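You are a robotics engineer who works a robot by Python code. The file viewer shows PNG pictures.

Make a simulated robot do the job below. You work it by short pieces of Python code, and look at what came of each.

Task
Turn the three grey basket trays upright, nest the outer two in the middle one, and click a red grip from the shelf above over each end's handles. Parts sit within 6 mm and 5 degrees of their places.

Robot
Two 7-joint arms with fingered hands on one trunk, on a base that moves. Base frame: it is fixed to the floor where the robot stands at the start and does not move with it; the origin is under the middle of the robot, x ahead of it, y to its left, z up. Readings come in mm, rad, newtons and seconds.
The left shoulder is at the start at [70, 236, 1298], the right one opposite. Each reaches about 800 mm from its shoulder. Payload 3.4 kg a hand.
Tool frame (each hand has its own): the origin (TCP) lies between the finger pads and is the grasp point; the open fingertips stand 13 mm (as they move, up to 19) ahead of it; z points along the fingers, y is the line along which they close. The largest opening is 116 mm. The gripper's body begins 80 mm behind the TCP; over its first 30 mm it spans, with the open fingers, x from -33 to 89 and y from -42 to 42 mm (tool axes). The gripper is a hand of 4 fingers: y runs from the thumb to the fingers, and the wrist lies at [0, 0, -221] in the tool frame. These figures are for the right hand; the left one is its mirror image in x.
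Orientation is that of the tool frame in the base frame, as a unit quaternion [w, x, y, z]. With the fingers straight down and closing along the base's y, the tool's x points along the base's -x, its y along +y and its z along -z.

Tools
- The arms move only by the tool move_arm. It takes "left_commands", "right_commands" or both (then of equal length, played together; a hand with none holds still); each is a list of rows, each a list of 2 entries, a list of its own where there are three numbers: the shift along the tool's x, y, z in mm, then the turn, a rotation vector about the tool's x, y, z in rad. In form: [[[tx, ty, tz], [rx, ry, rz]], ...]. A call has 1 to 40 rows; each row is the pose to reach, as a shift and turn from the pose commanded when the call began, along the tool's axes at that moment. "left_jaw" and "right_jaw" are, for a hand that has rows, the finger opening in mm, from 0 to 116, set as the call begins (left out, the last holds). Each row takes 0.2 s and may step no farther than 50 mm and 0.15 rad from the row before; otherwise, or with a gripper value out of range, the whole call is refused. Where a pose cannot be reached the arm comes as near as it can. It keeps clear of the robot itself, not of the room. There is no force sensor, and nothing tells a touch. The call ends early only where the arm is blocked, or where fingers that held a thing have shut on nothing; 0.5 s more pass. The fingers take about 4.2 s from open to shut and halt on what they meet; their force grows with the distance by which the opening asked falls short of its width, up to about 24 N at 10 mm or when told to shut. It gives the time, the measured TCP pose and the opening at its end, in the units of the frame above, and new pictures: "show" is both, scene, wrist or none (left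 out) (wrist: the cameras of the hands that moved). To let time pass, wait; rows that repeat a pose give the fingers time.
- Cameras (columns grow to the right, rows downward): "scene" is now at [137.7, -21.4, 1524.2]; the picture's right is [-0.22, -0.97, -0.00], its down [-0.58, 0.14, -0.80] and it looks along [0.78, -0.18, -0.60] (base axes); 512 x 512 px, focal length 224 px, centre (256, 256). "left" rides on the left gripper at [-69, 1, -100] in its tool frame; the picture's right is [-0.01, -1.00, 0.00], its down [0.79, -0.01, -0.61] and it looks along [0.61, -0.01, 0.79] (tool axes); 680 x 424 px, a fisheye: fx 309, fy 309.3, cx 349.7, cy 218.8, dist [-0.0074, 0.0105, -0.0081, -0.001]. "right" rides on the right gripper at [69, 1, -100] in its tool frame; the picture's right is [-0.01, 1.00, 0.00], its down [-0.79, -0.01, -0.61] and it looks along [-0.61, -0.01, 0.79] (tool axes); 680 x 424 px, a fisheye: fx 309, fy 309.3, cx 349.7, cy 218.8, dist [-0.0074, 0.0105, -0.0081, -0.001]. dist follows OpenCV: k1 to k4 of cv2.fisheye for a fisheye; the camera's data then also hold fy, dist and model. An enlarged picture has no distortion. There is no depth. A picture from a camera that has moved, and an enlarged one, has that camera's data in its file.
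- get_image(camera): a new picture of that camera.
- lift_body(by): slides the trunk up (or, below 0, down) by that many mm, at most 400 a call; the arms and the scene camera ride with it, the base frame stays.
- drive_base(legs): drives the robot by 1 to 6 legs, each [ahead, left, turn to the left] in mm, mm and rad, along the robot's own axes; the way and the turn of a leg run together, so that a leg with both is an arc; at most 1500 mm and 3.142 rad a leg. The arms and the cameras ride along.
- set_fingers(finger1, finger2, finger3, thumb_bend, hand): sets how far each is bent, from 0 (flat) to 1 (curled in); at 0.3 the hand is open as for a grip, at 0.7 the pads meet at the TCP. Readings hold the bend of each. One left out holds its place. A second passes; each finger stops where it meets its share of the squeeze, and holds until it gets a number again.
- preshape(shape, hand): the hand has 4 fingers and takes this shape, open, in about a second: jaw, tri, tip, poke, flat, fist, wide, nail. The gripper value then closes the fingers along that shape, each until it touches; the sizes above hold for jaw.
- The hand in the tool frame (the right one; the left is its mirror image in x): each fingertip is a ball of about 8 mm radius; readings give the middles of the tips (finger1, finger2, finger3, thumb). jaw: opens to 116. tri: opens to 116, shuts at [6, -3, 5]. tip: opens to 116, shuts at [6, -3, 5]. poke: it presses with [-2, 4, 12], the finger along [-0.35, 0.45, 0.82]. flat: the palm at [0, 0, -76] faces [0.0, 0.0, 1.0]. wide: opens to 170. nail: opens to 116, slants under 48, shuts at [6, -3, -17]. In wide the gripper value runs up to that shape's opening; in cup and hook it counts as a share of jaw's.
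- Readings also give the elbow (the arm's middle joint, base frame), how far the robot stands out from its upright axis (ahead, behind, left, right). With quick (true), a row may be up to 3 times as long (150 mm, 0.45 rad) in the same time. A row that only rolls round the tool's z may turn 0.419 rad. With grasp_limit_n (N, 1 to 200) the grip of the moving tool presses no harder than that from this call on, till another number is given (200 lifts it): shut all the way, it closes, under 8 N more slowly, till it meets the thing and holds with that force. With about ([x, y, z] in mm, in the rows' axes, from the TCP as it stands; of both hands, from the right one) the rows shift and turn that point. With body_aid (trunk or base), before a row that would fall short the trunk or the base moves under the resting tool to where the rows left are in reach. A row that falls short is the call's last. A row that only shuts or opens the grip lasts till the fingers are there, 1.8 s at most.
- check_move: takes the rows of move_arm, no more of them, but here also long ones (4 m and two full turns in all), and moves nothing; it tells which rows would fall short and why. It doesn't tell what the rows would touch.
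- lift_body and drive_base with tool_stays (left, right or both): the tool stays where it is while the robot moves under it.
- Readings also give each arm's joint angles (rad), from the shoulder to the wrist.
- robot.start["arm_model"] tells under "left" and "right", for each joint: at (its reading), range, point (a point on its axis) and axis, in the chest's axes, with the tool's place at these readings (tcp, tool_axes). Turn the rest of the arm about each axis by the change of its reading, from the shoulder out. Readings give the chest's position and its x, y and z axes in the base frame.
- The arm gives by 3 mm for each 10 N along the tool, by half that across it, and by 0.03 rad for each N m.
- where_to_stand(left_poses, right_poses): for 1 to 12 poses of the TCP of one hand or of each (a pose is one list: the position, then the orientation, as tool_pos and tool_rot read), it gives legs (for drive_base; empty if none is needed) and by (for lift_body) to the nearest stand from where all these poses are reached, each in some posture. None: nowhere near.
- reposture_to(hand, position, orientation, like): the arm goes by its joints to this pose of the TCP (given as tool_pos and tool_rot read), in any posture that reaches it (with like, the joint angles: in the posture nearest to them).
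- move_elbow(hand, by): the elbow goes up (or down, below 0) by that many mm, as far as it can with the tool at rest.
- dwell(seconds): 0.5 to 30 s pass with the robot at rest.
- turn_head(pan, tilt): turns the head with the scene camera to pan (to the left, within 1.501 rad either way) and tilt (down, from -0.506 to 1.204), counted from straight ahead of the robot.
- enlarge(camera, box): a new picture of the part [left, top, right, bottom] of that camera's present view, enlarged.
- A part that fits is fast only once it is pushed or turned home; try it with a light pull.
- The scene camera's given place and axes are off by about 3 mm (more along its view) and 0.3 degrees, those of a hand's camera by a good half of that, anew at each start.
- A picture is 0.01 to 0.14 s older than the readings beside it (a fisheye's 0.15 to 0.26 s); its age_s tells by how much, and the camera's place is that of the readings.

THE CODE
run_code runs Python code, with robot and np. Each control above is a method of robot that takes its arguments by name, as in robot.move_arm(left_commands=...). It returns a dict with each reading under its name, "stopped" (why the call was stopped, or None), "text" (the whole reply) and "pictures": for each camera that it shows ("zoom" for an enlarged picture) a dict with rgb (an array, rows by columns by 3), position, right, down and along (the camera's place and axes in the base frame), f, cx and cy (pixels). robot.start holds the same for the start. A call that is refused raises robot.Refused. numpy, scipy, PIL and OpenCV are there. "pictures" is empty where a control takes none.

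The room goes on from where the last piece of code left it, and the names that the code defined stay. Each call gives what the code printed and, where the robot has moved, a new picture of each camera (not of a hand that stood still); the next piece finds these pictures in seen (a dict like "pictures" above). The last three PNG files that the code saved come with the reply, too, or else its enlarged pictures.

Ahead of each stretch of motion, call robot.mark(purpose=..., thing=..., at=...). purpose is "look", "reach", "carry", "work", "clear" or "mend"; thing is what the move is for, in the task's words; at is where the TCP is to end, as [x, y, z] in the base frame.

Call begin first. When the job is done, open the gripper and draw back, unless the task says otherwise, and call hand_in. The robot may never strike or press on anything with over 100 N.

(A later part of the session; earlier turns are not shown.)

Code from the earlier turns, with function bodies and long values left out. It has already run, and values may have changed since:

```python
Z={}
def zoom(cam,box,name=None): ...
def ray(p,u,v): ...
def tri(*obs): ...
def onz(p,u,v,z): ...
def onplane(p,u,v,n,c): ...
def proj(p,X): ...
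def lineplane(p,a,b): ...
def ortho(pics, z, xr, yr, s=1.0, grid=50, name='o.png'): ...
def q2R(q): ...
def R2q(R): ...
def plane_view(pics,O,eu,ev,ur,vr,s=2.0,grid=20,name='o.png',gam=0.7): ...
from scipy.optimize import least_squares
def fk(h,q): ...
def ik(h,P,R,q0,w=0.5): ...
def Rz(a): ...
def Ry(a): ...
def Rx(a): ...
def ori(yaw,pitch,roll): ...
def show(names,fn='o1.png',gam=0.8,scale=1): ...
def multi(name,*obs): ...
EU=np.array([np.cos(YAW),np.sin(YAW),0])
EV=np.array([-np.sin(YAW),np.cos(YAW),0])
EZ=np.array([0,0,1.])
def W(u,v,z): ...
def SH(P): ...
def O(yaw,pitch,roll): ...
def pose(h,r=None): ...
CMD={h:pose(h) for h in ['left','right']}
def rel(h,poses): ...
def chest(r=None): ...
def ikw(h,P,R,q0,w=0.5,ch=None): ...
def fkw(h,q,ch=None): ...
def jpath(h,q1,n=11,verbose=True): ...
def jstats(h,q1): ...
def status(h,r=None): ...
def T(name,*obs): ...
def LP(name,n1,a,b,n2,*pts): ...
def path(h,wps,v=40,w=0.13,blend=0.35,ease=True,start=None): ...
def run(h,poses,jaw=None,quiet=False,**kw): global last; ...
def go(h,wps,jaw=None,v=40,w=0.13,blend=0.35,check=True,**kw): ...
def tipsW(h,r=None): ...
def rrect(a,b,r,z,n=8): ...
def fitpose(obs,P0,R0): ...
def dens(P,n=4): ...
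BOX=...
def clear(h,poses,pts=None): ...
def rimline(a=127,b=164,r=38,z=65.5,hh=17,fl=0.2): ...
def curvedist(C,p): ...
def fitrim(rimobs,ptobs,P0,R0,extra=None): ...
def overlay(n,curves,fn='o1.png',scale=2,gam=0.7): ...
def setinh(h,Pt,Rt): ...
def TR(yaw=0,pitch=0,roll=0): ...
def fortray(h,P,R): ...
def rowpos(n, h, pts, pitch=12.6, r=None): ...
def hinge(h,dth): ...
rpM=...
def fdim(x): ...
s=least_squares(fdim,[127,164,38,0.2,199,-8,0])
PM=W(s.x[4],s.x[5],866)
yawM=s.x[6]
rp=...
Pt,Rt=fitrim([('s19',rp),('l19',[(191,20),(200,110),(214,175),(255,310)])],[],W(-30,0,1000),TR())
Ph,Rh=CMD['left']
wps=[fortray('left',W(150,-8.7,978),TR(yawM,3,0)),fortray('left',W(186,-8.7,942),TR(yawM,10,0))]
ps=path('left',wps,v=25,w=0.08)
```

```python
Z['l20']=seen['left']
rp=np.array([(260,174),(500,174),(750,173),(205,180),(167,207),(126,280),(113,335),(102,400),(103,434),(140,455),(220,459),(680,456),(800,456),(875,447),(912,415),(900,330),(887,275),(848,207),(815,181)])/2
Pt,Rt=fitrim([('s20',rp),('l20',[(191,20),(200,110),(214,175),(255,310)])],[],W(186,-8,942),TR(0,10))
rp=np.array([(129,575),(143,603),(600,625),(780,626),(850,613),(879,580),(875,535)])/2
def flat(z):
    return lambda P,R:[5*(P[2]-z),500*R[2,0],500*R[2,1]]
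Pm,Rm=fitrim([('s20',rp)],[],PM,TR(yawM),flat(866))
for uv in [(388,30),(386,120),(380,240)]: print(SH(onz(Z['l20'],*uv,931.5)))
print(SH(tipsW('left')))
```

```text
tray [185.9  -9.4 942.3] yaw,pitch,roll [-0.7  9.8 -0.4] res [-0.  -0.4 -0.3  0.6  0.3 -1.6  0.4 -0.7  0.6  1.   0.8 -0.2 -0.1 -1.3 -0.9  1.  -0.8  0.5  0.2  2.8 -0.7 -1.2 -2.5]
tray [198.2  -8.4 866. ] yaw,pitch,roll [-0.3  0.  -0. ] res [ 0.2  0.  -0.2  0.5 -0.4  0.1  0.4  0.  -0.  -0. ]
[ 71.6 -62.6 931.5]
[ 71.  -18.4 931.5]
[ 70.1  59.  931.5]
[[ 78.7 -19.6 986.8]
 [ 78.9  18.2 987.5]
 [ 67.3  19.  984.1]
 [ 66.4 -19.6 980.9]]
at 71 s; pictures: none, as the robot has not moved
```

```python
Ph,Rh=CMD['left'];dW=lambda u,v,z: W(u,v,z)-W(0,0,0)
go('left',[(Ph+dW(2.5,0.7,-37),Rh)],v=8)
print(SH(tipsW('left')))
Ph,Rh=CMD['left']
run('left',[(Ph+dW(0,0,16*k/7),Rh) for k in range(1,8)],jaw=36)
zoom('scene',[195,200,320,325],'s21');show(['s21'],gam=0.7,scale=2);print(SH(tipsW('left')))
```

```text
left t 72.5 stopped None SH [ 67.2  -0.7 943.2] err [ 0.9 -1.   1.3] roterr [0.2 0.1 0.3] w 4.1
  q [0.745, -0.216, -0.538, 0.965, -0.086, -1.265, 0.586] elbow [-309.  161. 1119.] chest [-53.3, -239.4, 1299.0] bend [0.64, 0.64, 0.77, 0.7]
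  tips [[-19.5, 17.4, 2.1], [18.3, 17.3, 1.9], [18.9, 5.6, -1.0], [-19.7, 3.8, 1.0]]
[[ 83.1 -20.5 949.8]
 [ 83.2  17.3 950.6]
 [ 71.7  18.1 947.2]
 [ 70.8 -20.5 943.9]]
left t 74.3 stopped None SH [ 65.4   0.6 958.1] err [-0.9  0.3  0.2] roterr [0.2 0.2 0.3] w 37.3
  q [0.752, -0.216, -0.532, 1.009, -0.08, -1.314, 0.576] elbow [-305.  161. 1122.] chest [-53.8, -239.4, 1299.0] bend [0.58, 0.57, 0.58, 0.57]
  tips [[-19.0, 26.2, 5.2], [19.1, 25.8, 6.0], [19.3, -26.4, 4.4], [-19.2, -26.0, 3.2]]
[[ 90.5 -18.8 966.5]
 [ 90.9  19.3 966.2]
 [ 45.   20.3 941.4]
 [ 44.4 -18.2 941.9]]
at 74 s; pictures: scene, left, o1.png
```

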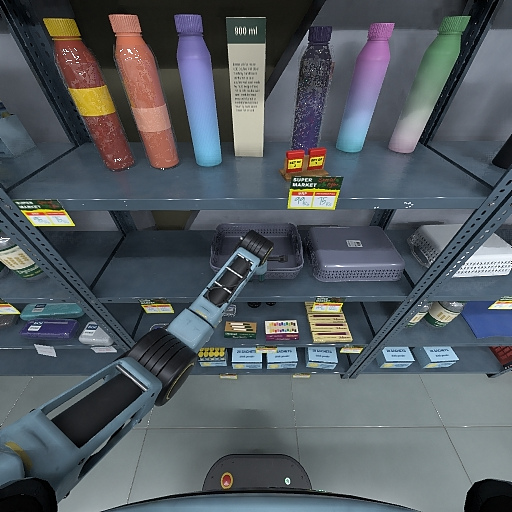

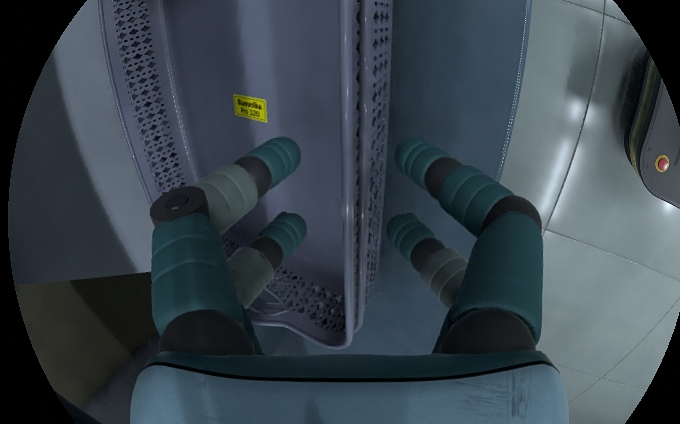

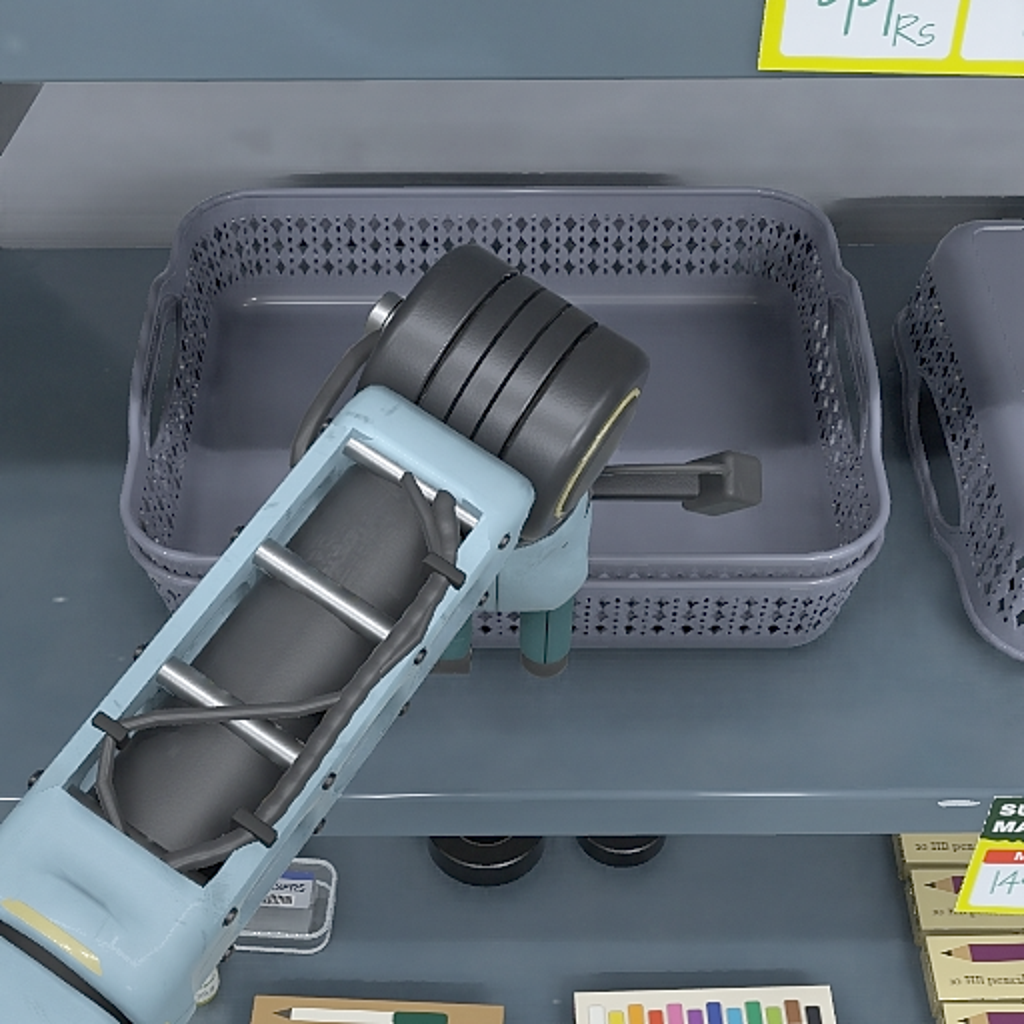

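```python
zoom('left',[225,250,395,365],'l21a');zoom('left',[90,0,290,200],'l21b');zoom('scene',[280,220,320,280],'s21r');zoom('scene',[200,220,240,280],'s21l')
Z['l21']=seen['left']
rp=np.array([(270,190),(500,190),(740,191),(215,197),(182,224),(146,335),(136,400),(130,470),(127,515),(155,546),(200,556),(620,557),(780,558),(850,548),(883,510),(878,440),(873,390),(864,330),(834,235),(805,200)])/2
P2,R2=fitrim([('s21',rp),('l21',[(347,20),(347,150),(348,300),(105,30),(118,110)])],[],W(196,-8,880),TR(0,0))
rp=np.array([(131,540),(145,562),(600,581),(780,583),(850,570),(879,541)])/2
Pm,Rm=fitrim([('s21',rp)],[],PM,TR(yawM),flat(866))
show(['l21a','l21b'],gam=0.6);show(['s21l','s21r'],'o2.png',gam=0.6,scale=1.5)
```

```text
tray [201.3  -9.1 881. ] yaw,pitch,roll [-0.6  0.  -0.1] res [-0.8 -0.7 -1.1  0.5  0.8 -0.4  0.5  0.2  0.7  1.2  0.8  0.8  1.1  0.6 -0.1  2.  -0.3 -0.4  0.6  0.9 -1.  -1.2 -0.7 -1.1  1.7]
tray [199.2  -8.4 866. ] yaw,pitch,roll [-0.1  0.  -0. ] res [ 0.4  0.1 -0.7  0.6 -0.4  0.6  0.1 -0.1 -0. ]
at 74 s; pictures: o1.png, o2.png
```

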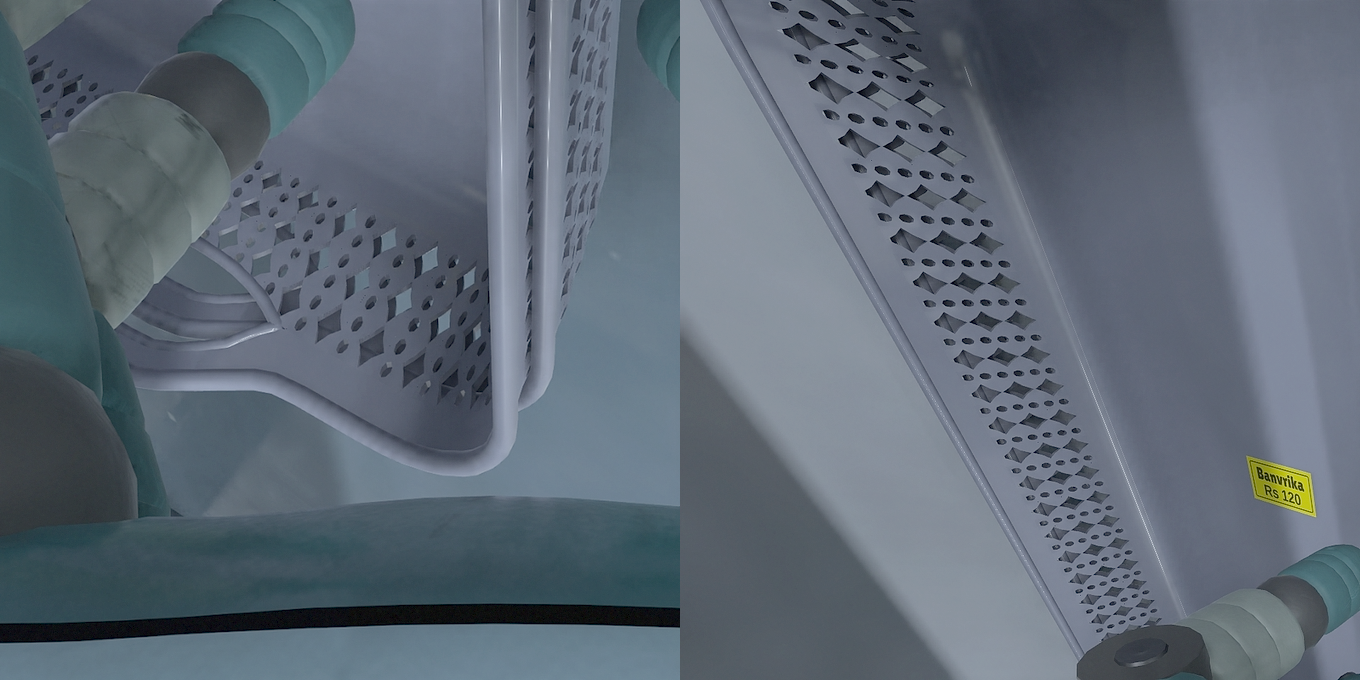

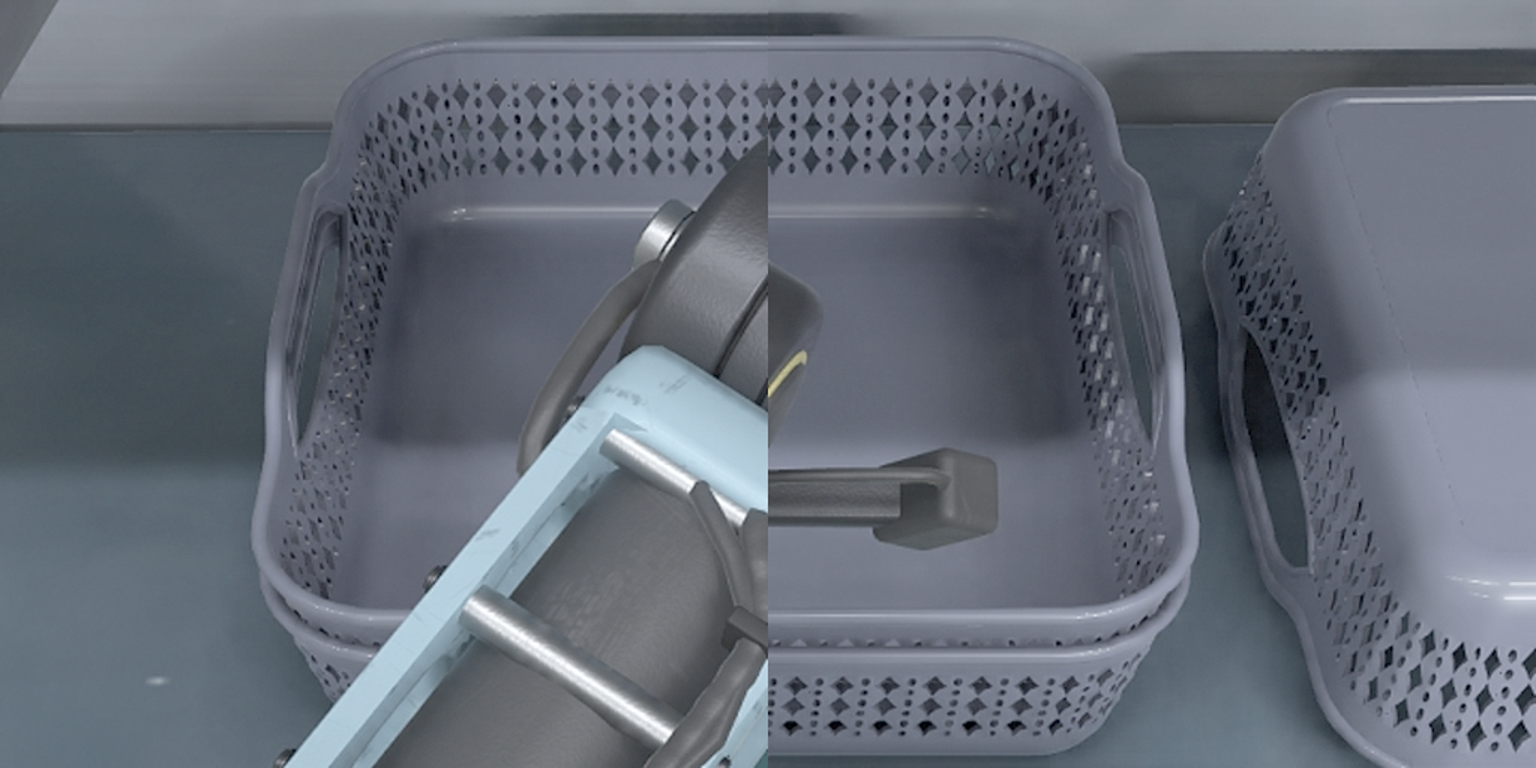

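```python
Ph,Rh=CMD['left']
wps=[(Ph+dW(-15,5,25),Rh),(W(-75,170,1020),O(-12,42,-20)),(W(-85,320,1200),O(-30,30,-65)),(W(-90,330,1345),O(-45,28,-90))]
robot.mark(purpose='clear',thing='left basket tray',at=[float(x) for x in wps[-1][0]])
go('left',wps,v=42,w=0.14)
P,R=W(-225,-270,935),O(0,18,0)
for q0 in ([-0.87,0.42,-0.09,2.3,-0.7,-0.45,0.95],[-0.8,0.6,-0.25,2.25,-1.0,-0.55,1.35]):
    q,e=ikw('right',P,R,q0);print(q.round(2).tolist(),e,jstats('right',q))
jpath('right',q)
```

```text
left t 79.1 stopped None SH [ -89.3  328.8 1344.4] err [ 0.7 -1.2 -0.6] roterr [0.2 0.1 0.3] w 37.2
  q [0.681, 0.859, 0.353, 1.873, 1.588, -1.728, 1.276] elbow [-373.  449. 1182.] chest [-52.9, -237.2, 1297.2] bend [0.58, 0.57, 0.58, 0.57]
  tips [[-18.9, 26.1, 3.6], [19.1, 25.8, 6.0], [19.3, -26.4, 4.4], [-19.2, -26.0, 3.2]]
[-0.98, 0.11, 0.08, 2.24, -0.76, -0.01, 0.89] 0.001876550036992517 (100, -139, -257, 621)
[-0.96, 0.67, -0.15, 2.24, -1.4, -0.52, 1.86] 0.003057535895486893 (152, -101, -257, 694)
   0.0 [-257. -348. 1462.] wr [-257. -348. 1683.] el [-520. -378. 1532.] dev 0
   0.1 [-190. -374. 1381.] wr [-204. -402. 1600.] el [-491. -421. 1501.] dev 72
   0.2 [-142. -385. 1290.] wr [-169. -440. 1503.] el [-470. -456. 1458.] dev 122
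   0.3 [-112. -382. 1197.] wr [-156. -462. 1398.] el [-460. -483. 1408.] dev 148
   0.4 [-101. -365. 1109.] wr [-164. -467. 1296.] el [-461. -501. 1354.] dev 151
   0.5 [-106. -339. 1035.] wr [-191. -457. 1202.] el [-475. -509. 1300.] dev 136
   0.6 [-121. -308.  979.] wr [-234. -433. 1123.] el [-501. -506. 1250.] dev 112
   0.7 [-142. -280.  944.] wr [-285. -399. 1063.] el [-536. -494. 1208.] dev 84
   0.8 [-166. -261.  927.] wr [-340. -358. 1024.] el [-578. -472. 1176.] dev 59
   0.9 [-193. -257.  926.] wr [-392. -313. 1005.] el [-623. -440. 1157.] dev 34
   1.0 [-225. -270.  935.] wr [-436. -270. 1004.] el [-668. -401. 1150.] dev 0
at 79 s; pictures: scene, left
```

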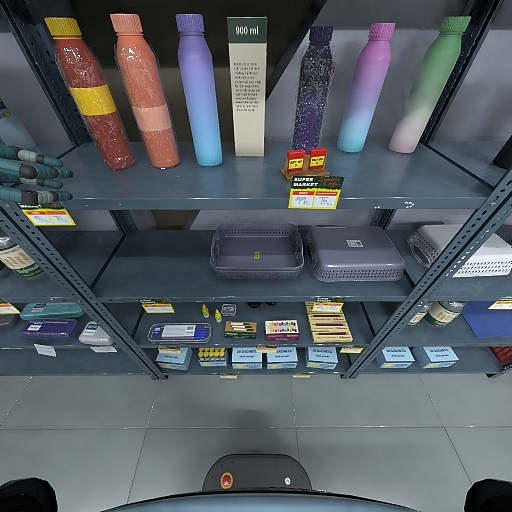

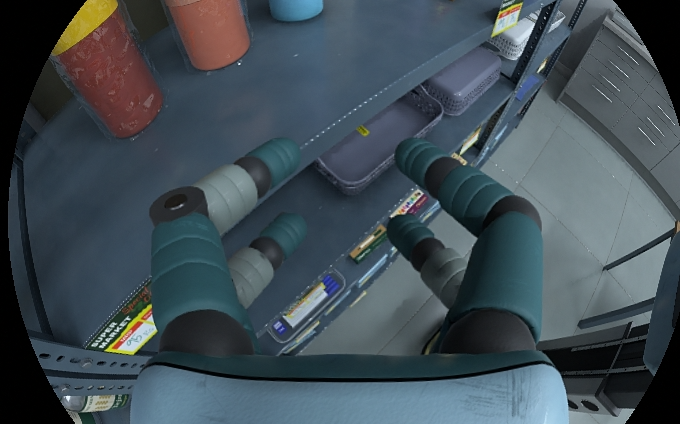

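```python
P,R=W(-195,-305,940),O(0,16,0)
q,e=ikw('right',P,R,[-0.9,0.5,0.0,2.1,-1.2,-0.35,1.6]);st=jstats('right',q);print(q.round(2).tolist(),e,st)
if st[0]<170 and st[1]<-85 and q[5]<-0.1:
    robot.mark(purpose='reach',thing='right basket tray',at=[float(x) for x in W(88,-377,928)])
    last=robot.reposture_to(hand='right',position=[float(x) for x in P],orientation=R2q(R),like=[float(x) for x in q])
    CMD['right']=(P,R);status('right')
    wps=[(W(-70,-370,945),O(0.9,7,0)),(W(-8,-378,937),O(0.9,4,0))]
    seq=path('right',wps)+[(W(88,-377,928),O(0.9,3,0)),(W(140,-377,1052),O(0.9,-5,0)),(W(110,-370,1136),O(0,4,0)),(W(-100,-335,1140),O(0,4,0)),(W(-140,-240,1000),O(0,26,0)),(W(-180,-140,955),O(0,42,-30)),(W(-220,-80,965),O(0,45,-90)),(W(-220,-40,1000),O(0,45,-150)),(W(-150,-5,1025),O(0,45,-180)),(W(66,-8,960),O(0,60,-180))]
    print(robot.check_move(right_commands=rel('right',seq))['text'][:400])
```

```text
[-0.91, 0.49, 0.04, 2.18, -1.43, -0.25, 1.85] 0.0032077196161902377 (124, -101, -257, 648)
right t 83.6 stopped None SH [-195.  -304.5  939.3] err [-0.   0.5 -0.7] roterr [0.  0.2 0.1] w 116.1
  q [-0.909, 0.44, 0.056, 2.182, -1.408, -0.204, 1.798] elbow [-680. -354. 1125.] chest [-55.0, -235.4, 1297.6] bend [0.3, 0.3, 0.3, 0.3]
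  tips [[18.5, 65.9, 5.0], [-18.8, 66.0, 4.6], [-19.6, -66.4, 4.8], [18.3, -65.5, 4.6]]
every row is in reach
right fingertips at the last pose, as now bent (base frame): [[528.0, -300.0, 923.0], [530.0, -262.0, 923.0], [644.0, -269.0, 989.0], [642.0, -307.0, 989.0]]
at 84 s; pictures: scene, right
```

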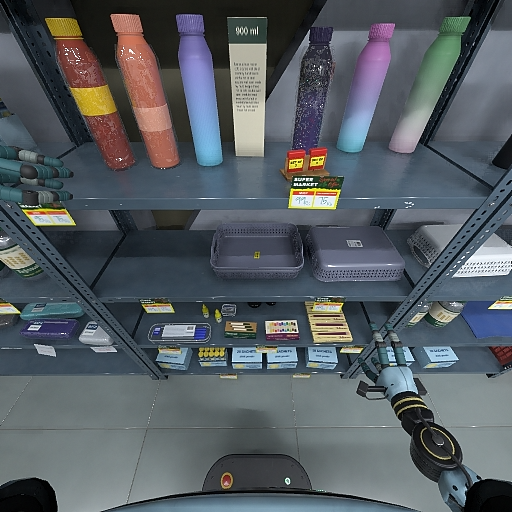

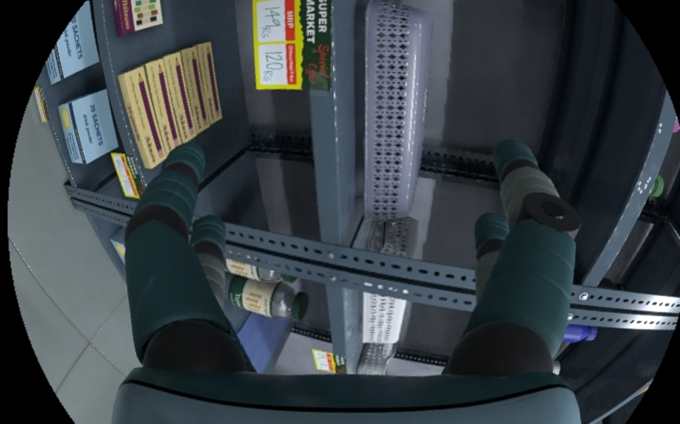

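```python
Z['r22']=seen['right']
go('right',wps,jaw=90,v=32)
zoom('right',[270,10,490,230],'r23');print(SH(Z['r23']['position']));print(SH(tipsW('right')))
plane_view([Z['r23']],W(75,-378,0),-(EV-0.016*EU),EZ,(-110,60),(860,960),s=6,grid=10,name='o1.png')
zoom('scene',[320,225,440,345],'s23');overlay('s23',[tipsW('right')],'o2.png')
```

```text
right t 85.6 stopped None SH [  -6.8 -378.   936.1] err [ 1.2 -0.  -0.9] roterr [0. 0. 0.] w 89.2
  q [-0.094, 0.75, -0.347, 1.475, -1.92, -0.375, 2.679] elbow [-500. -419. 1091.] chest [-54.1, -235.9, 1297.1] bend [0.39, 0.39, 0.39, 0.39]
  tips [[18.7, 53.2, 4.4], [-18.7, 52.9, 4.9], [-19.8, -52.9, 5.2], [19.1, -52.9, 4.0]]
[-109.  -312.8  944.2]
[[   1.  -359.2  988.9]
 [   2.1 -396.6  988.5]
 [  -5.  -397.8  883. ]
 [  -6.8 -358.9  883.1]]
at 86 s; pictures: scene, right, o1.png, o2.png
```

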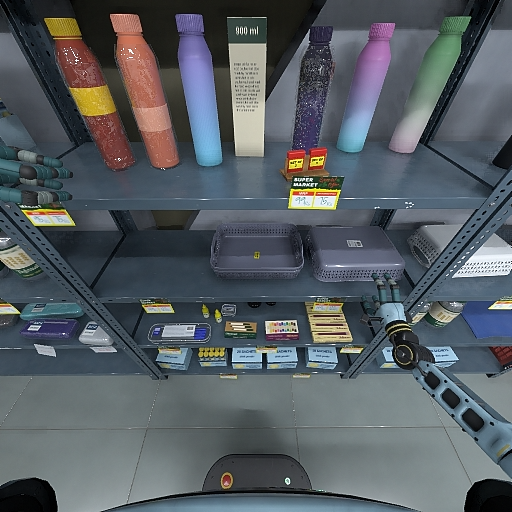

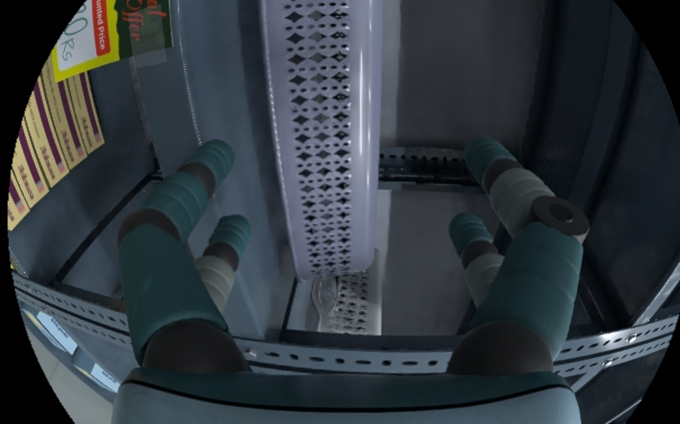

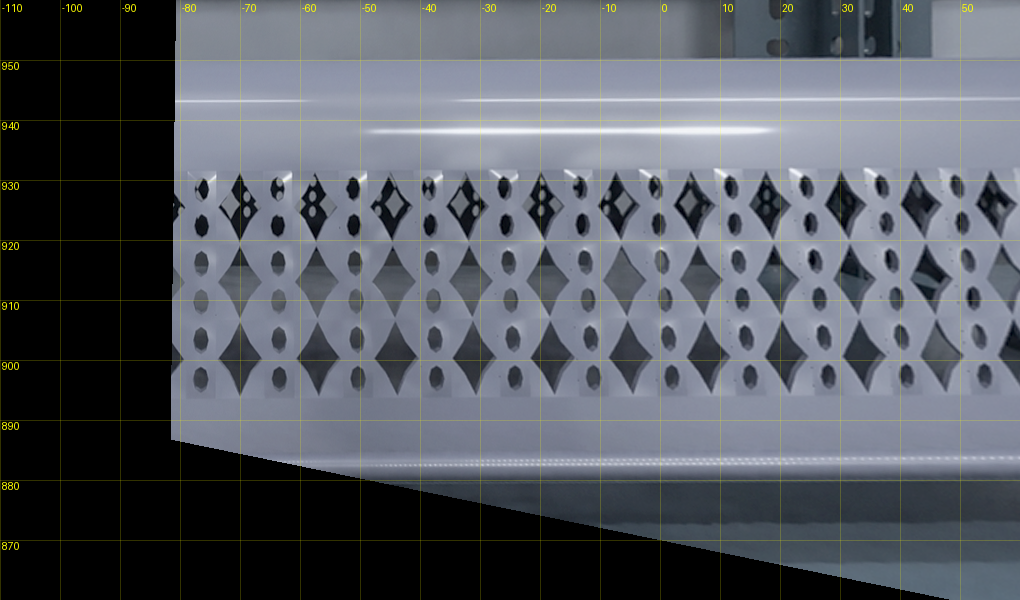

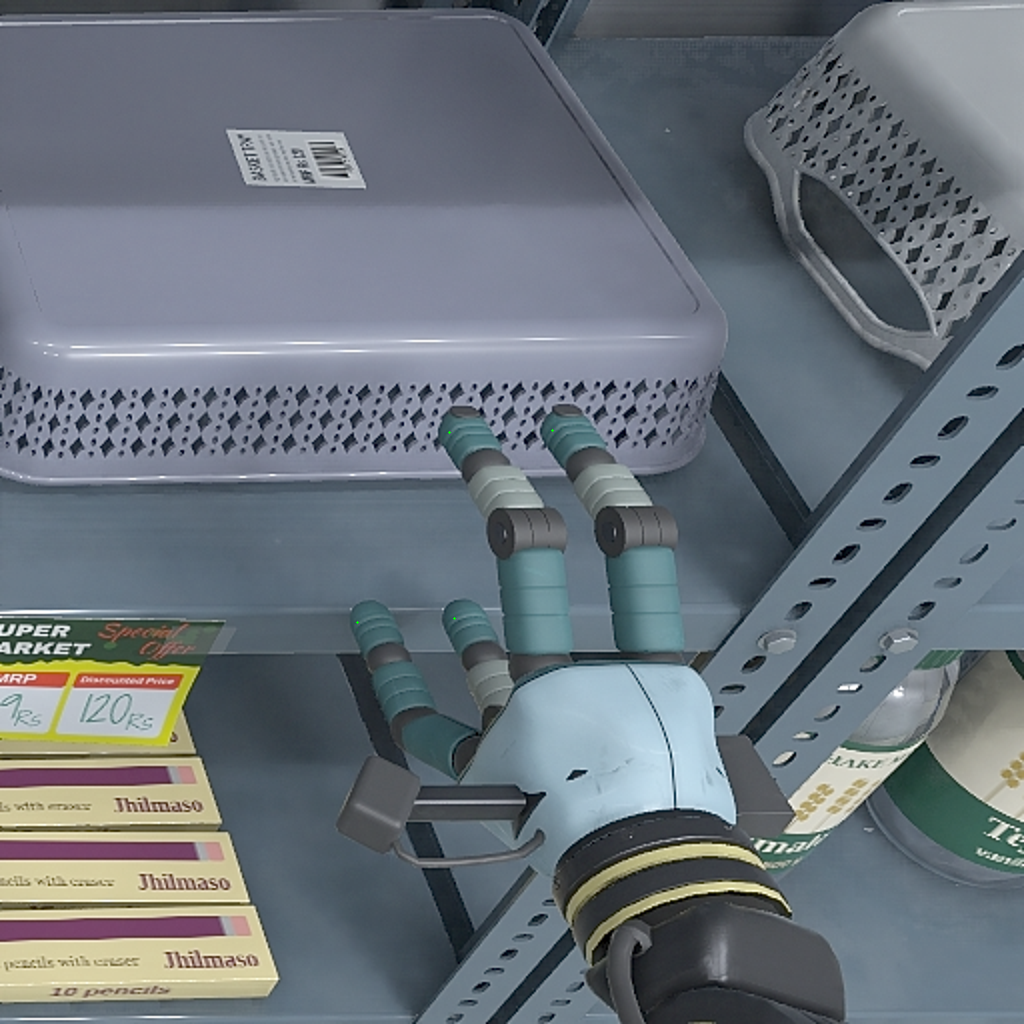

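```python
ps=path('right',[(W(45,-375,928),O(0.9,3,0))],v=14,ease=False);ps+=path('right',[(W(52,-375,927.5),O(0.9,3,0)),(W(89,-374,927.5),O(0.9,3,0))],v=7,ease=False,start=ps[-1])
run('right',ps)
zoom('right',[190,10,430,250],'r24');print(SH(Z['r24']['position']));print(SH(tipsW('right')))
plane_view([Z['r24']],W(75,-378,0),-(EV-0.016*EU),EZ,(-110,60),(860,960),s=6,grid=10,name='o1.png')
```

```text
right t 88.6 stopped None SH [  89.8 -375.5  929.4] err [ 0.8 -1.5  1.9] roterr [-0.  -0.1  0.1] w 87.5
  q [0.387, 0.635, -0.67, 1.0, -2.08, -0.414, 2.939] elbow [-398. -388. 1092.] chest [-53.7, -235.6, 1297.1] bend [0.39, 0.39, 0.39, 0.4]
  tips [[18.7, 53.2, 4.4], [-18.7, 52.9, 4.9], [-18.8, -53.5, 3.3], [18.4, -53.0, 3.8]]
[ -11.8 -307.8  935.6]
[[  96.6 -356.6  982.3]
 [  97.7 -394.   982. ]
 [  90.7 -394.3  875.8]
 [  90.6 -357.   876.3]]
at 89 s; pictures: scene, right, o1.png
```

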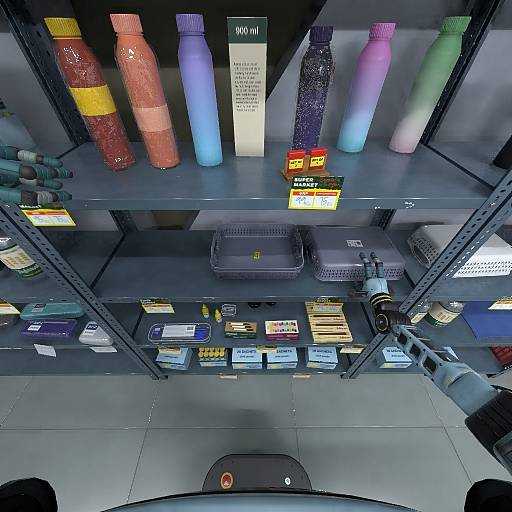

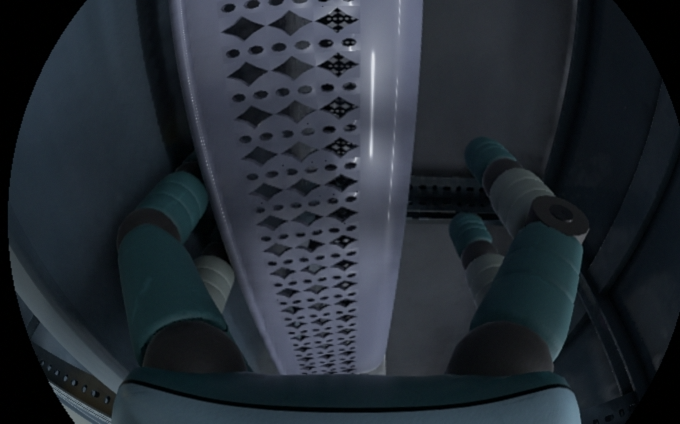

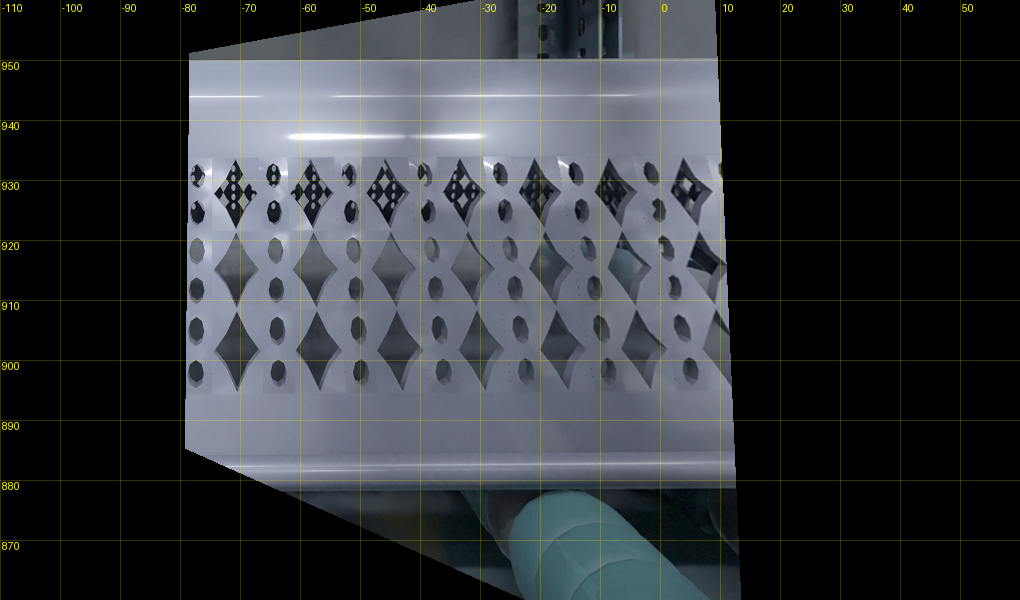

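```python
robot.mark(purpose='work',thing='right basket tray',at=[float(x) for x in W(149,-374,1080)])
go('right',[(W(93,-374,950),O(0.9,3,0)),(W(107,-374,1000),O(0.9,1,0)),(W(136,-373.5,1054),O(0.9,-4,0))],jaw=45,v=14,blend=0.5)
print(SH(tipsW('right')))
```

```text
right t 92.0 stopped None SH [ 136.2 -373.8 1051.1] err [ 0.2 -0.3 -2.9] roterr [ 0.  -0.1 -0.2] w 37.3
  q [0.45, 0.634, -0.475, 1.175, -1.995, -0.237, 2.747] elbow [-385. -391. 1105.] chest [-53.6, -236.7, 1297.5] bend [0.57, 0.57, 0.58, 0.58]
  tips [[18.8, 27.9, 4.1], [-18.7, 26.9, 4.3], [-18.6, -26.2, 3.2], [19.3, -25.3, 4.2]]
[[ 138.1 -355.  1079.2]
 [ 138.8 -392.5 1078.2]
 [ 141.5 -392.3 1025.2]
 [ 142.  -354.4 1026.2]]
at 92 s; pictures: scene, right
```

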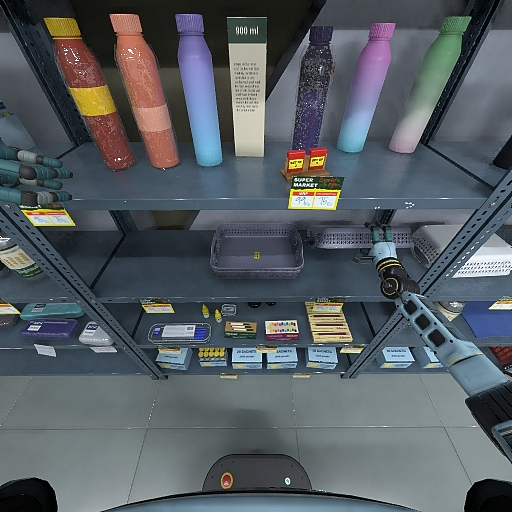

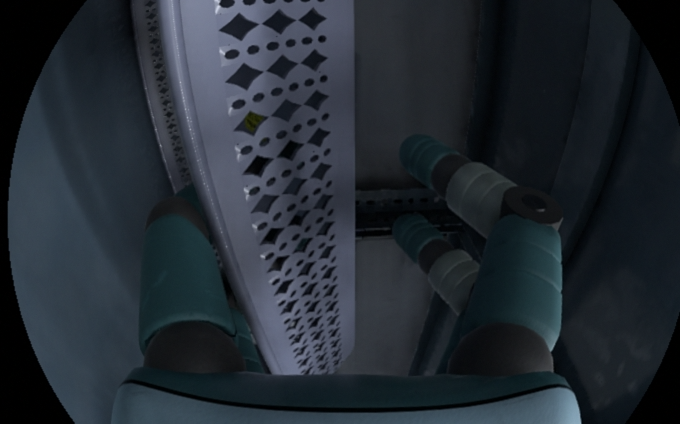

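```python
go('right',[(W(149,-373,1080),O(0.9,-4,0))],jaw=0,v=3.2)
```

```text
right t 94.6 stopped None SH [ 148.6 -373.1 1078.5] err [-0.4 -0.1 -1.5] roterr [ 0.1 -0.  -0.1] w 16.8
  q [0.473, 0.599, -0.389, 1.199, -1.953, -0.143, 2.646] elbow [-377. -383. 1104.] chest [-53.4, -236.6, 1297.5] bend [0.72, 0.72, 0.71, 0.66]
  tips [[19.4, 5.7, -0.6], [-18.8, 6.8, -0.1], [-18.8, -6.9, 0.1], [19.1, -8.3, -0.7]]
at 95 s; pictures: scene, right
```

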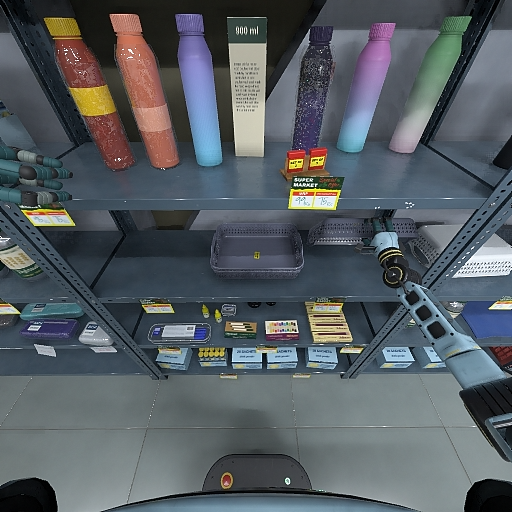

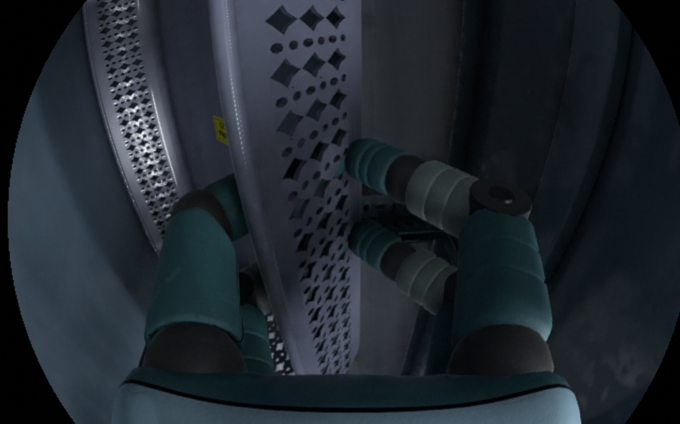

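```python
robot.mark(purpose='carry',thing='right basket tray',at=[float(x) for x in W(68,-3,958)])
go('right',[(W(135,-369,1110),O(0.5,1,0)),(W(112,-360,1128),O(0,4,0))],v=5.5)
zoom('scene',[280,180,460,360],'s25');show(['s25'],gam=0.7,scale=2)
```

```text
right t 97.7 stopped None SH [ 113.1 -359.8 1128.6] err [1.1 0.2 0.6] roterr [-0.  -0.3 -0.1] w 16.1
  q [0.351, 0.079, 0.3, 1.611, -2.532, 0.559, 2.553] elbow [-387. -268. 1054.] chest [-53.5, -236.3, 1297.4] bend [0.72, 0.71, 0.73, 0.66]
  tips [[19.1, 7.7, -0.7], [-19.6, 7.8, 1.1], [-18.9, -5.3, -0.8], [19.6, -5.7, -1.1]]
at 98 s; pictures: scene, right, o1.png
```

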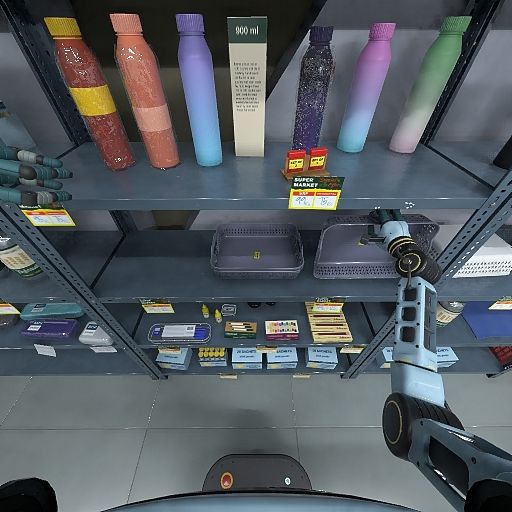

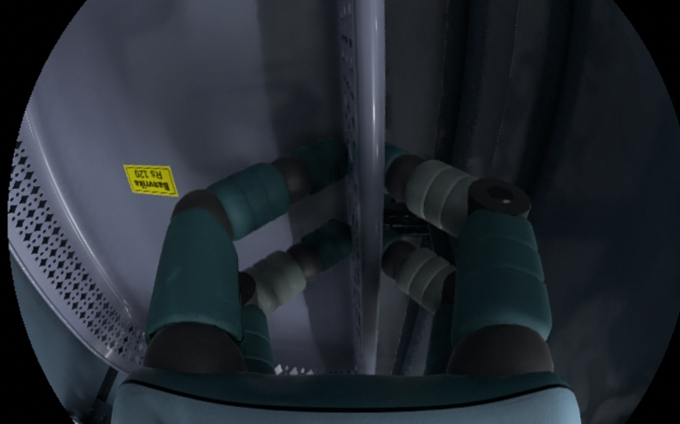

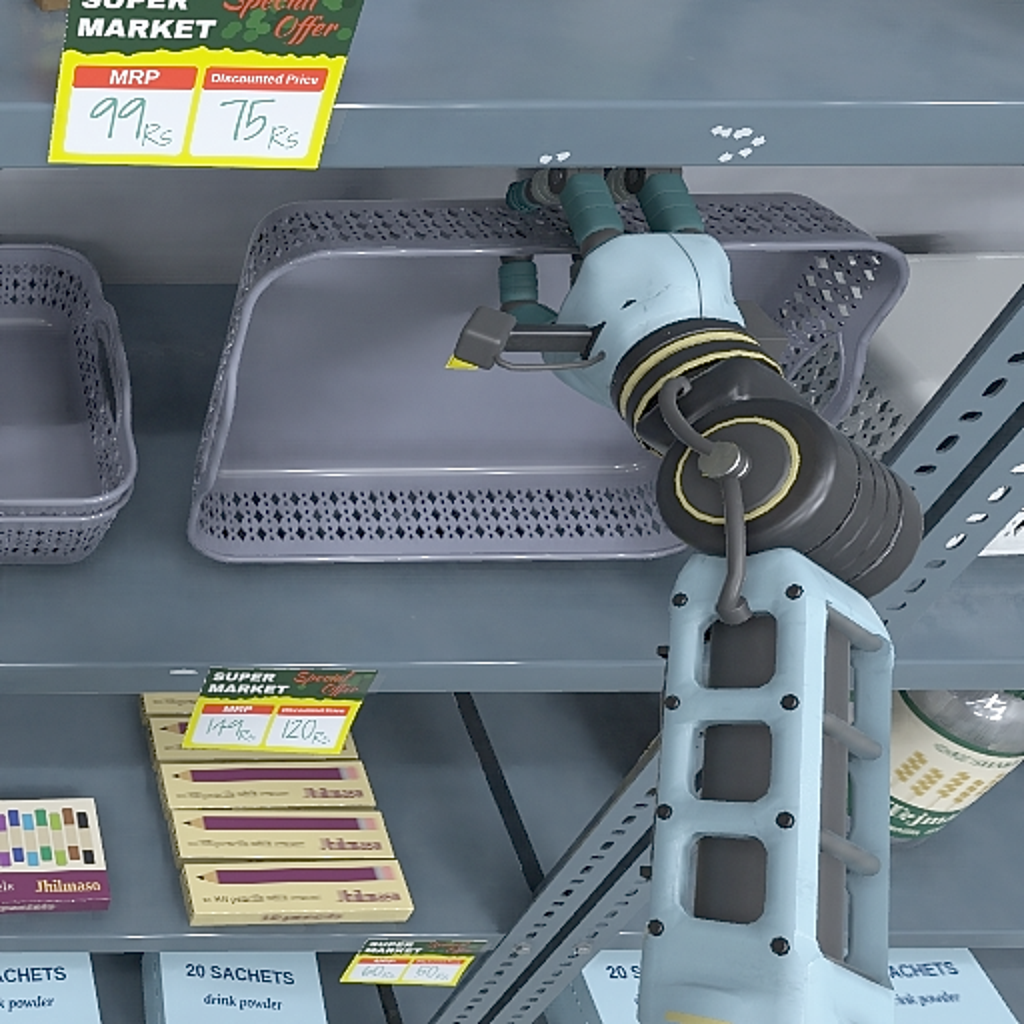

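```python
Z['r25']=seen['right']
rp=np.array([(340,251),(450,251),(550,251),(760,246),(850,245),(893,253),(905,280),(870,335),(855,390),(285,262),(250,298),(232,370),(198,480),(192,535),(215,555),(300,559),(450,559),(630,556)])/2
Pt,Rt=fitrim([('s25',rp),('r25',[(370,30),(372,150),(370,270),(367,350),(15,250),(55,310),(100,352)])],[],W(140,-365,1010),TR(0,88,180))
setinh('right',Pt,Rt);Ph,Rh=CMD['right']
TP=np.concatenate([rimline(a=129,b=164.8,r=39,fl=0.07)[::3],dens(rrect(121,158,32,42)),dens(rrect(114,151,26,12)),dens(rrect(100,137,12,0)),[[x,y,0] for x in range(-80,81,20) for y in(-100,0,100)]])
print('tips in tray',(tipsW('right')-Pt)@Rt);print((Rt.T@Rh).round(2).tolist());X=SH(Pt+TP@Rt.T);print(X.min(0),X.max(0))
BOX.pop('trayR',None);BOX['trayM']=((95,302),(-175,158),(866,966));BOX['trayM2']=((69,329),(-150,133),(866,950))
wps=[(W(60,-340,1132),O(0,4,0)),(W(5,-325,1133),O(0,4,0)),(W(-85,-300,1133),O(0,5,0)),(W(-135,-230,1000),O(0,27,0)),(W(-175,-140,955),O(0,45,-25)),(W(-220,-80,965),O(0,48,-90)),(W(-220,-40,1005),O(0,47,-150)),(W(-150,-8,1025),O(0,47,-180))]
ps=path('right',wps,v=26,w=0.125);print(len(ps))
for sg in (1,-1): print(hinge('right',sg*35).mean(0))
print(clear('right',ps[:22]),clear('right',ps[16:],hinge('right',-38)),clear('right',ps[12:32],hinge('right',-20)),sep='\n')
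t=robot.check_move(right_commands=rel('right',ps[::-2][::-1]+[(W(66,-3,960),O(0,60,-180))]))['text'];print(t[:400])
```

```text
tray [ 138.5 -367.7 1014.4] yaw,pitch,roll [-23.7  86.1 157.8] res [-0.6 -1.1 -1.6  0.6  0.9  0.5 -0.3  0.3  0.8  1.1 -0.4 -0.   4.1 -1.1  1.4  2.1  2.  -0.  -0.   0.5 -0.1 -0.7 -0.9  0.  -2.7]
tips in tray [[-124.   -23.2   18.5]
 [-122.8   15.5   15.9]
 [-110.1   14.5   19.4]
 [-110.7  -24.    20.6]]
[[-0.03, -0.99, 0.13], [-1.0, 0.02, -0.03], [0.02, -0.13, -0.99]]
[  50.3 -533.   878.4] [ 148.1 -198.9 1142.1]
41
[ -7.  -97.3 -63.2]
[ -7.  -91.6  70.6]
{'shelf': 13, 'upper': 72, 'tagU': 80, 'tagL': 385, 'tagR': 17, 'postL': 607, 'postR': 9, 'chest': 228, 'postL2': 641, 'postR2': 36, 'tagUL': 563, 'trayM': 28, 'trayM2': 43}
{'shelf': 52, 'upper': 111, 'tagU': 114, 'tagL': 206, 'tagR': 48, 'postL': 378, 'postR': 188, 'chest': 187, 'postL2': 413, 'postR2': 221, 'tagUL': 288, 'trayM': 38, 'trayM2': 38}
{'shelf': 88, 'upper': 97, 'tagU': 94, 'tagL': 361, 'tagR': 83, 'postL': 540, 'postR': 159, 'chest': 189, 'postL2': 576, 'postR2': 189, 'tagUL': 452, 'trayM': 114, 'trayM2': 108}
right hand would fall short: row 7, 8, 9, 10, 11, 12, 13, 14, 15, 16, 17, 18, 19, 20, 21, 22 (row 7: the arm would meet the robot's body; short by 35.0 mm and 0.087 rad; another posture of the arm reaches the last pose; with body_aid the robot looks for a place from which the rows are in reach)
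right fingertips at the last pose, as now bent (base frame): [[576.0, -298.0, 956.0], [579.0, -260.0, 95
at 98 s; pictures: scene
```

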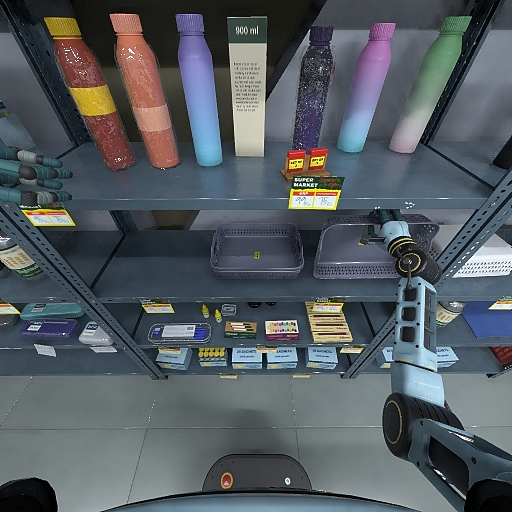

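```python
head=[(W(62,-336,1132),O(0,4,0)),(W(5,-322,1133),O(0,4,0))]
tail=[(W(-175,-140,955),O(0,45,-25)),(W(-220,-80,965),O(0,48,-90)),(W(-220,-40,1005),O(0,47,-150)),(W(-150,-8,1025),O(0,47,-180))]
V={}
V['a']=[(W(-75,-300,1133),O(0,0,0)),(W(-95,-270,1010),O(0,0,0)),(W(-130,-210,960),O(0,15,0))]
V['b']=[(W(-75,-300,1133),O(0,-5,0)),(W(-95,-290,1030),O(-8,-5,0)),(W(-130,-230,960),O(-8,15,0))]
V['c']=[(W(-75,-320,1133),O(0,2,0)),(W(-95,-310,1010),O(0,4,0)),(W(-130,-230,950),O(0,12,0))]
V['d']=[(W(-75,-300,1133),O(0,4,0)),(W(-95,-250,1000),O(0,6,0)),(W(-130,-200,950),O(0,20,0))]
V['e']=[(W(-75,-310,1133),O(0,0,0)),(W(-110,-260,965),O(0,4,0))]
V['f']=[(W(-75,-310,1133),O(0,0,0)),(W(-110,-220,975),O(0,2,0))]
for k,m in V.items():
    ps=path('right',head+m+tail,v=26,w=0.125);n=len(ps)
    sub=ps[:26]+ps[26:][::-2][::-1]
    t=robot.check_move(right_commands=rel('right',sub[:39]+[(W(66,-3,960),O(0,60,-180))]))['text'];print(k,n,len(sub),t.split('\n')[0][:260])
```

```text
a 44 35 right hand would fall short: row 16, 17, 18, 19, 20, 21, 22, 23, 24, 25, 26, 27, 28, 29, 30, 31, 32, 33, 34, 35, 36 (row 16: the arm would meet the robot's body; short by 7.0 mm and 0.035 rad; another posture of the arm reaches the last pose; with body_aid the
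b 44 35 right hand would fall short: row 14, 15, 16, 17, 18, 19, 20, 21, 22, 23, 24, 25, 26, 27, 28, 29, 30, 31, 32, 33, 34, 35, 36 (row 14: the arm would meet the robot's body; short by 12.0 mm and 0.052 rad; another posture of the arm reaches the last pose; with bod
c 45 36 right hand would fall short: row 18, 19, 20, 21, 22, 23, 24, 25, 26, 27, 28, 29, 30, 31, 32, 33, 34, 35, 36, 37 (row 18: the arm would meet the robot's body; short by 11.0 mm and 0.052 rad; another posture of the arm reaches the last pose; with body_aid the ro
d 44 35 right hand would fall short: row 16, 17, 18, 19, 20, 21, 22, 23, 24, 25, 26, 27, 28, 29, 30, 31, 32, 33, 34, 35, 36 (row 16: the arm would meet the robot's body; short by 17.0 mm and 0.052 rad; another posture of the arm reaches the last pose; with body_aid th
e 43 35 right hand would fall short: row 17, 18, 19, 20, 21, 22, 23, 24, 25, 26, 27, 28, 29, 30, 31, 32, 33, 34, 35, 36 (row 17: the arm would meet the robot's body; short by 10.0 mm and 0.07 rad; another posture of the arm reaches the last pose; with body_aid the rob
f 44 35 right hand would fall short: row 16, 17, 18, 19, 20, 21, 22, 23, 24, 25, 26, 27, 28, 29, 30, 31, 32, 33, 34, 35, 36 (row 16: the arm would meet the robot's body; short by 12.0 mm and 0.052 rad; another posture of the arm reaches the last pose; with body_aid th
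at 98 s; pictures: scene
```

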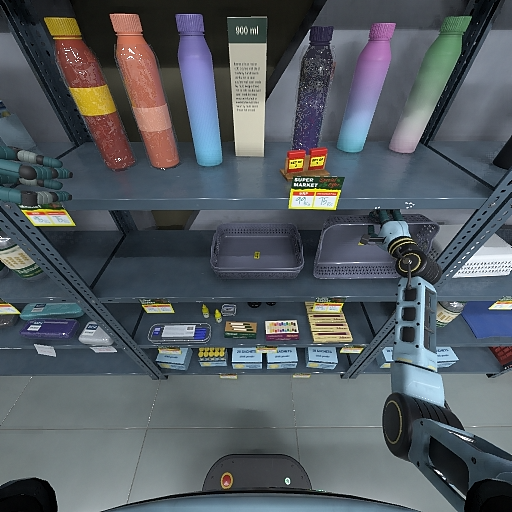

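```python
V={}
V['g']=[(W(-75,-325,1133),O(0,0,0)),(W(-110,-370,980),O(0,2,0)),(W(-130,-260,940),O(0,10,0))]
V['h']=[(W(-75,-325,1133),O(0,0,0)),(W(-120,-380,1020),O(-20,0,0)),(W(-140,-290,960),O(-20,20,0))]
V['i']=[(W(-75,-320,1133),O(0,0,0)),(W(-110,-320,1020),O(0,2,-25)),(W(-140,-230,950),O(0,15,-25))]
V['j']=[(W(-75,-320,1133),O(0,-10,0)),(W(-110,-340,1080),O(-10,-15,0)),(W(-140,-260,980),O(-10,5,0))]
V['k']=[(W(-75,-320,1133),O(0,0,0)),(W(-100,-330,930),O(0,0,0)),(W(-140,-200,900),O(0,10,0))]
for k,m in V.items():
    ps=path('right',head+m+tail,v=26,w=0.125);n=len(ps)
    sub=ps[:24]+ps[24:][::-2][::-1]
    t=robot.check_move(right_commands=rel('right',sub[:39]+[(W(66,-3,960),O(0,60,-180))]))['text'];print(k,n,len(sub),t.split('\n')[0][:260])
t=robot.check_move(right_commands=rel('right',path('right',head+[(W(-85,-320,1133),O(0,2,0))],v=24)))['text'];print(t[:100])
```

```text
g 47 36 every row is in reach
h 46 35 right hand would fall short: row 13, 14, 15, 16, 17, 18, 19, 20, 21, 22, 23, 24, 25, 26, 27, 28, 29, 30, 31, 32, 33, 34, 35, 36 (row 13: the arm would meet the robot's body; short by 15.0 mm and 0.035 rad; another posture of the arm reaches the last pose; with
i 43 34 right hand would fall short: row 18, 19, 20, 21, 22, 23, 24, 25, 26, 27, 28, 29, 30, 31, 32, 33, 34, 35 (row 18: the arm would meet the robot's body; short by 26.0 mm and 0.122 rad; another posture of the arm reaches the last pose; with body_aid the robot look
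j 45 35 every row is in reach
k 48 36 right hand would fall short: row 21, 22, 23, 24, 25, 26, 27, 28, 29, 30, 31, 32, 33, 34, 35, 36, 37 (row 21: the arm would meet the robot's body; short by 10.0 mm and 0.052 rad; another posture of the arm reaches the last pose; with body_aid the robot looks fo
every row is in reach
right fingertips at the last pose, as now bent (base frame): [[415.0, -567.0,
at 98 s; pictures: scene
```

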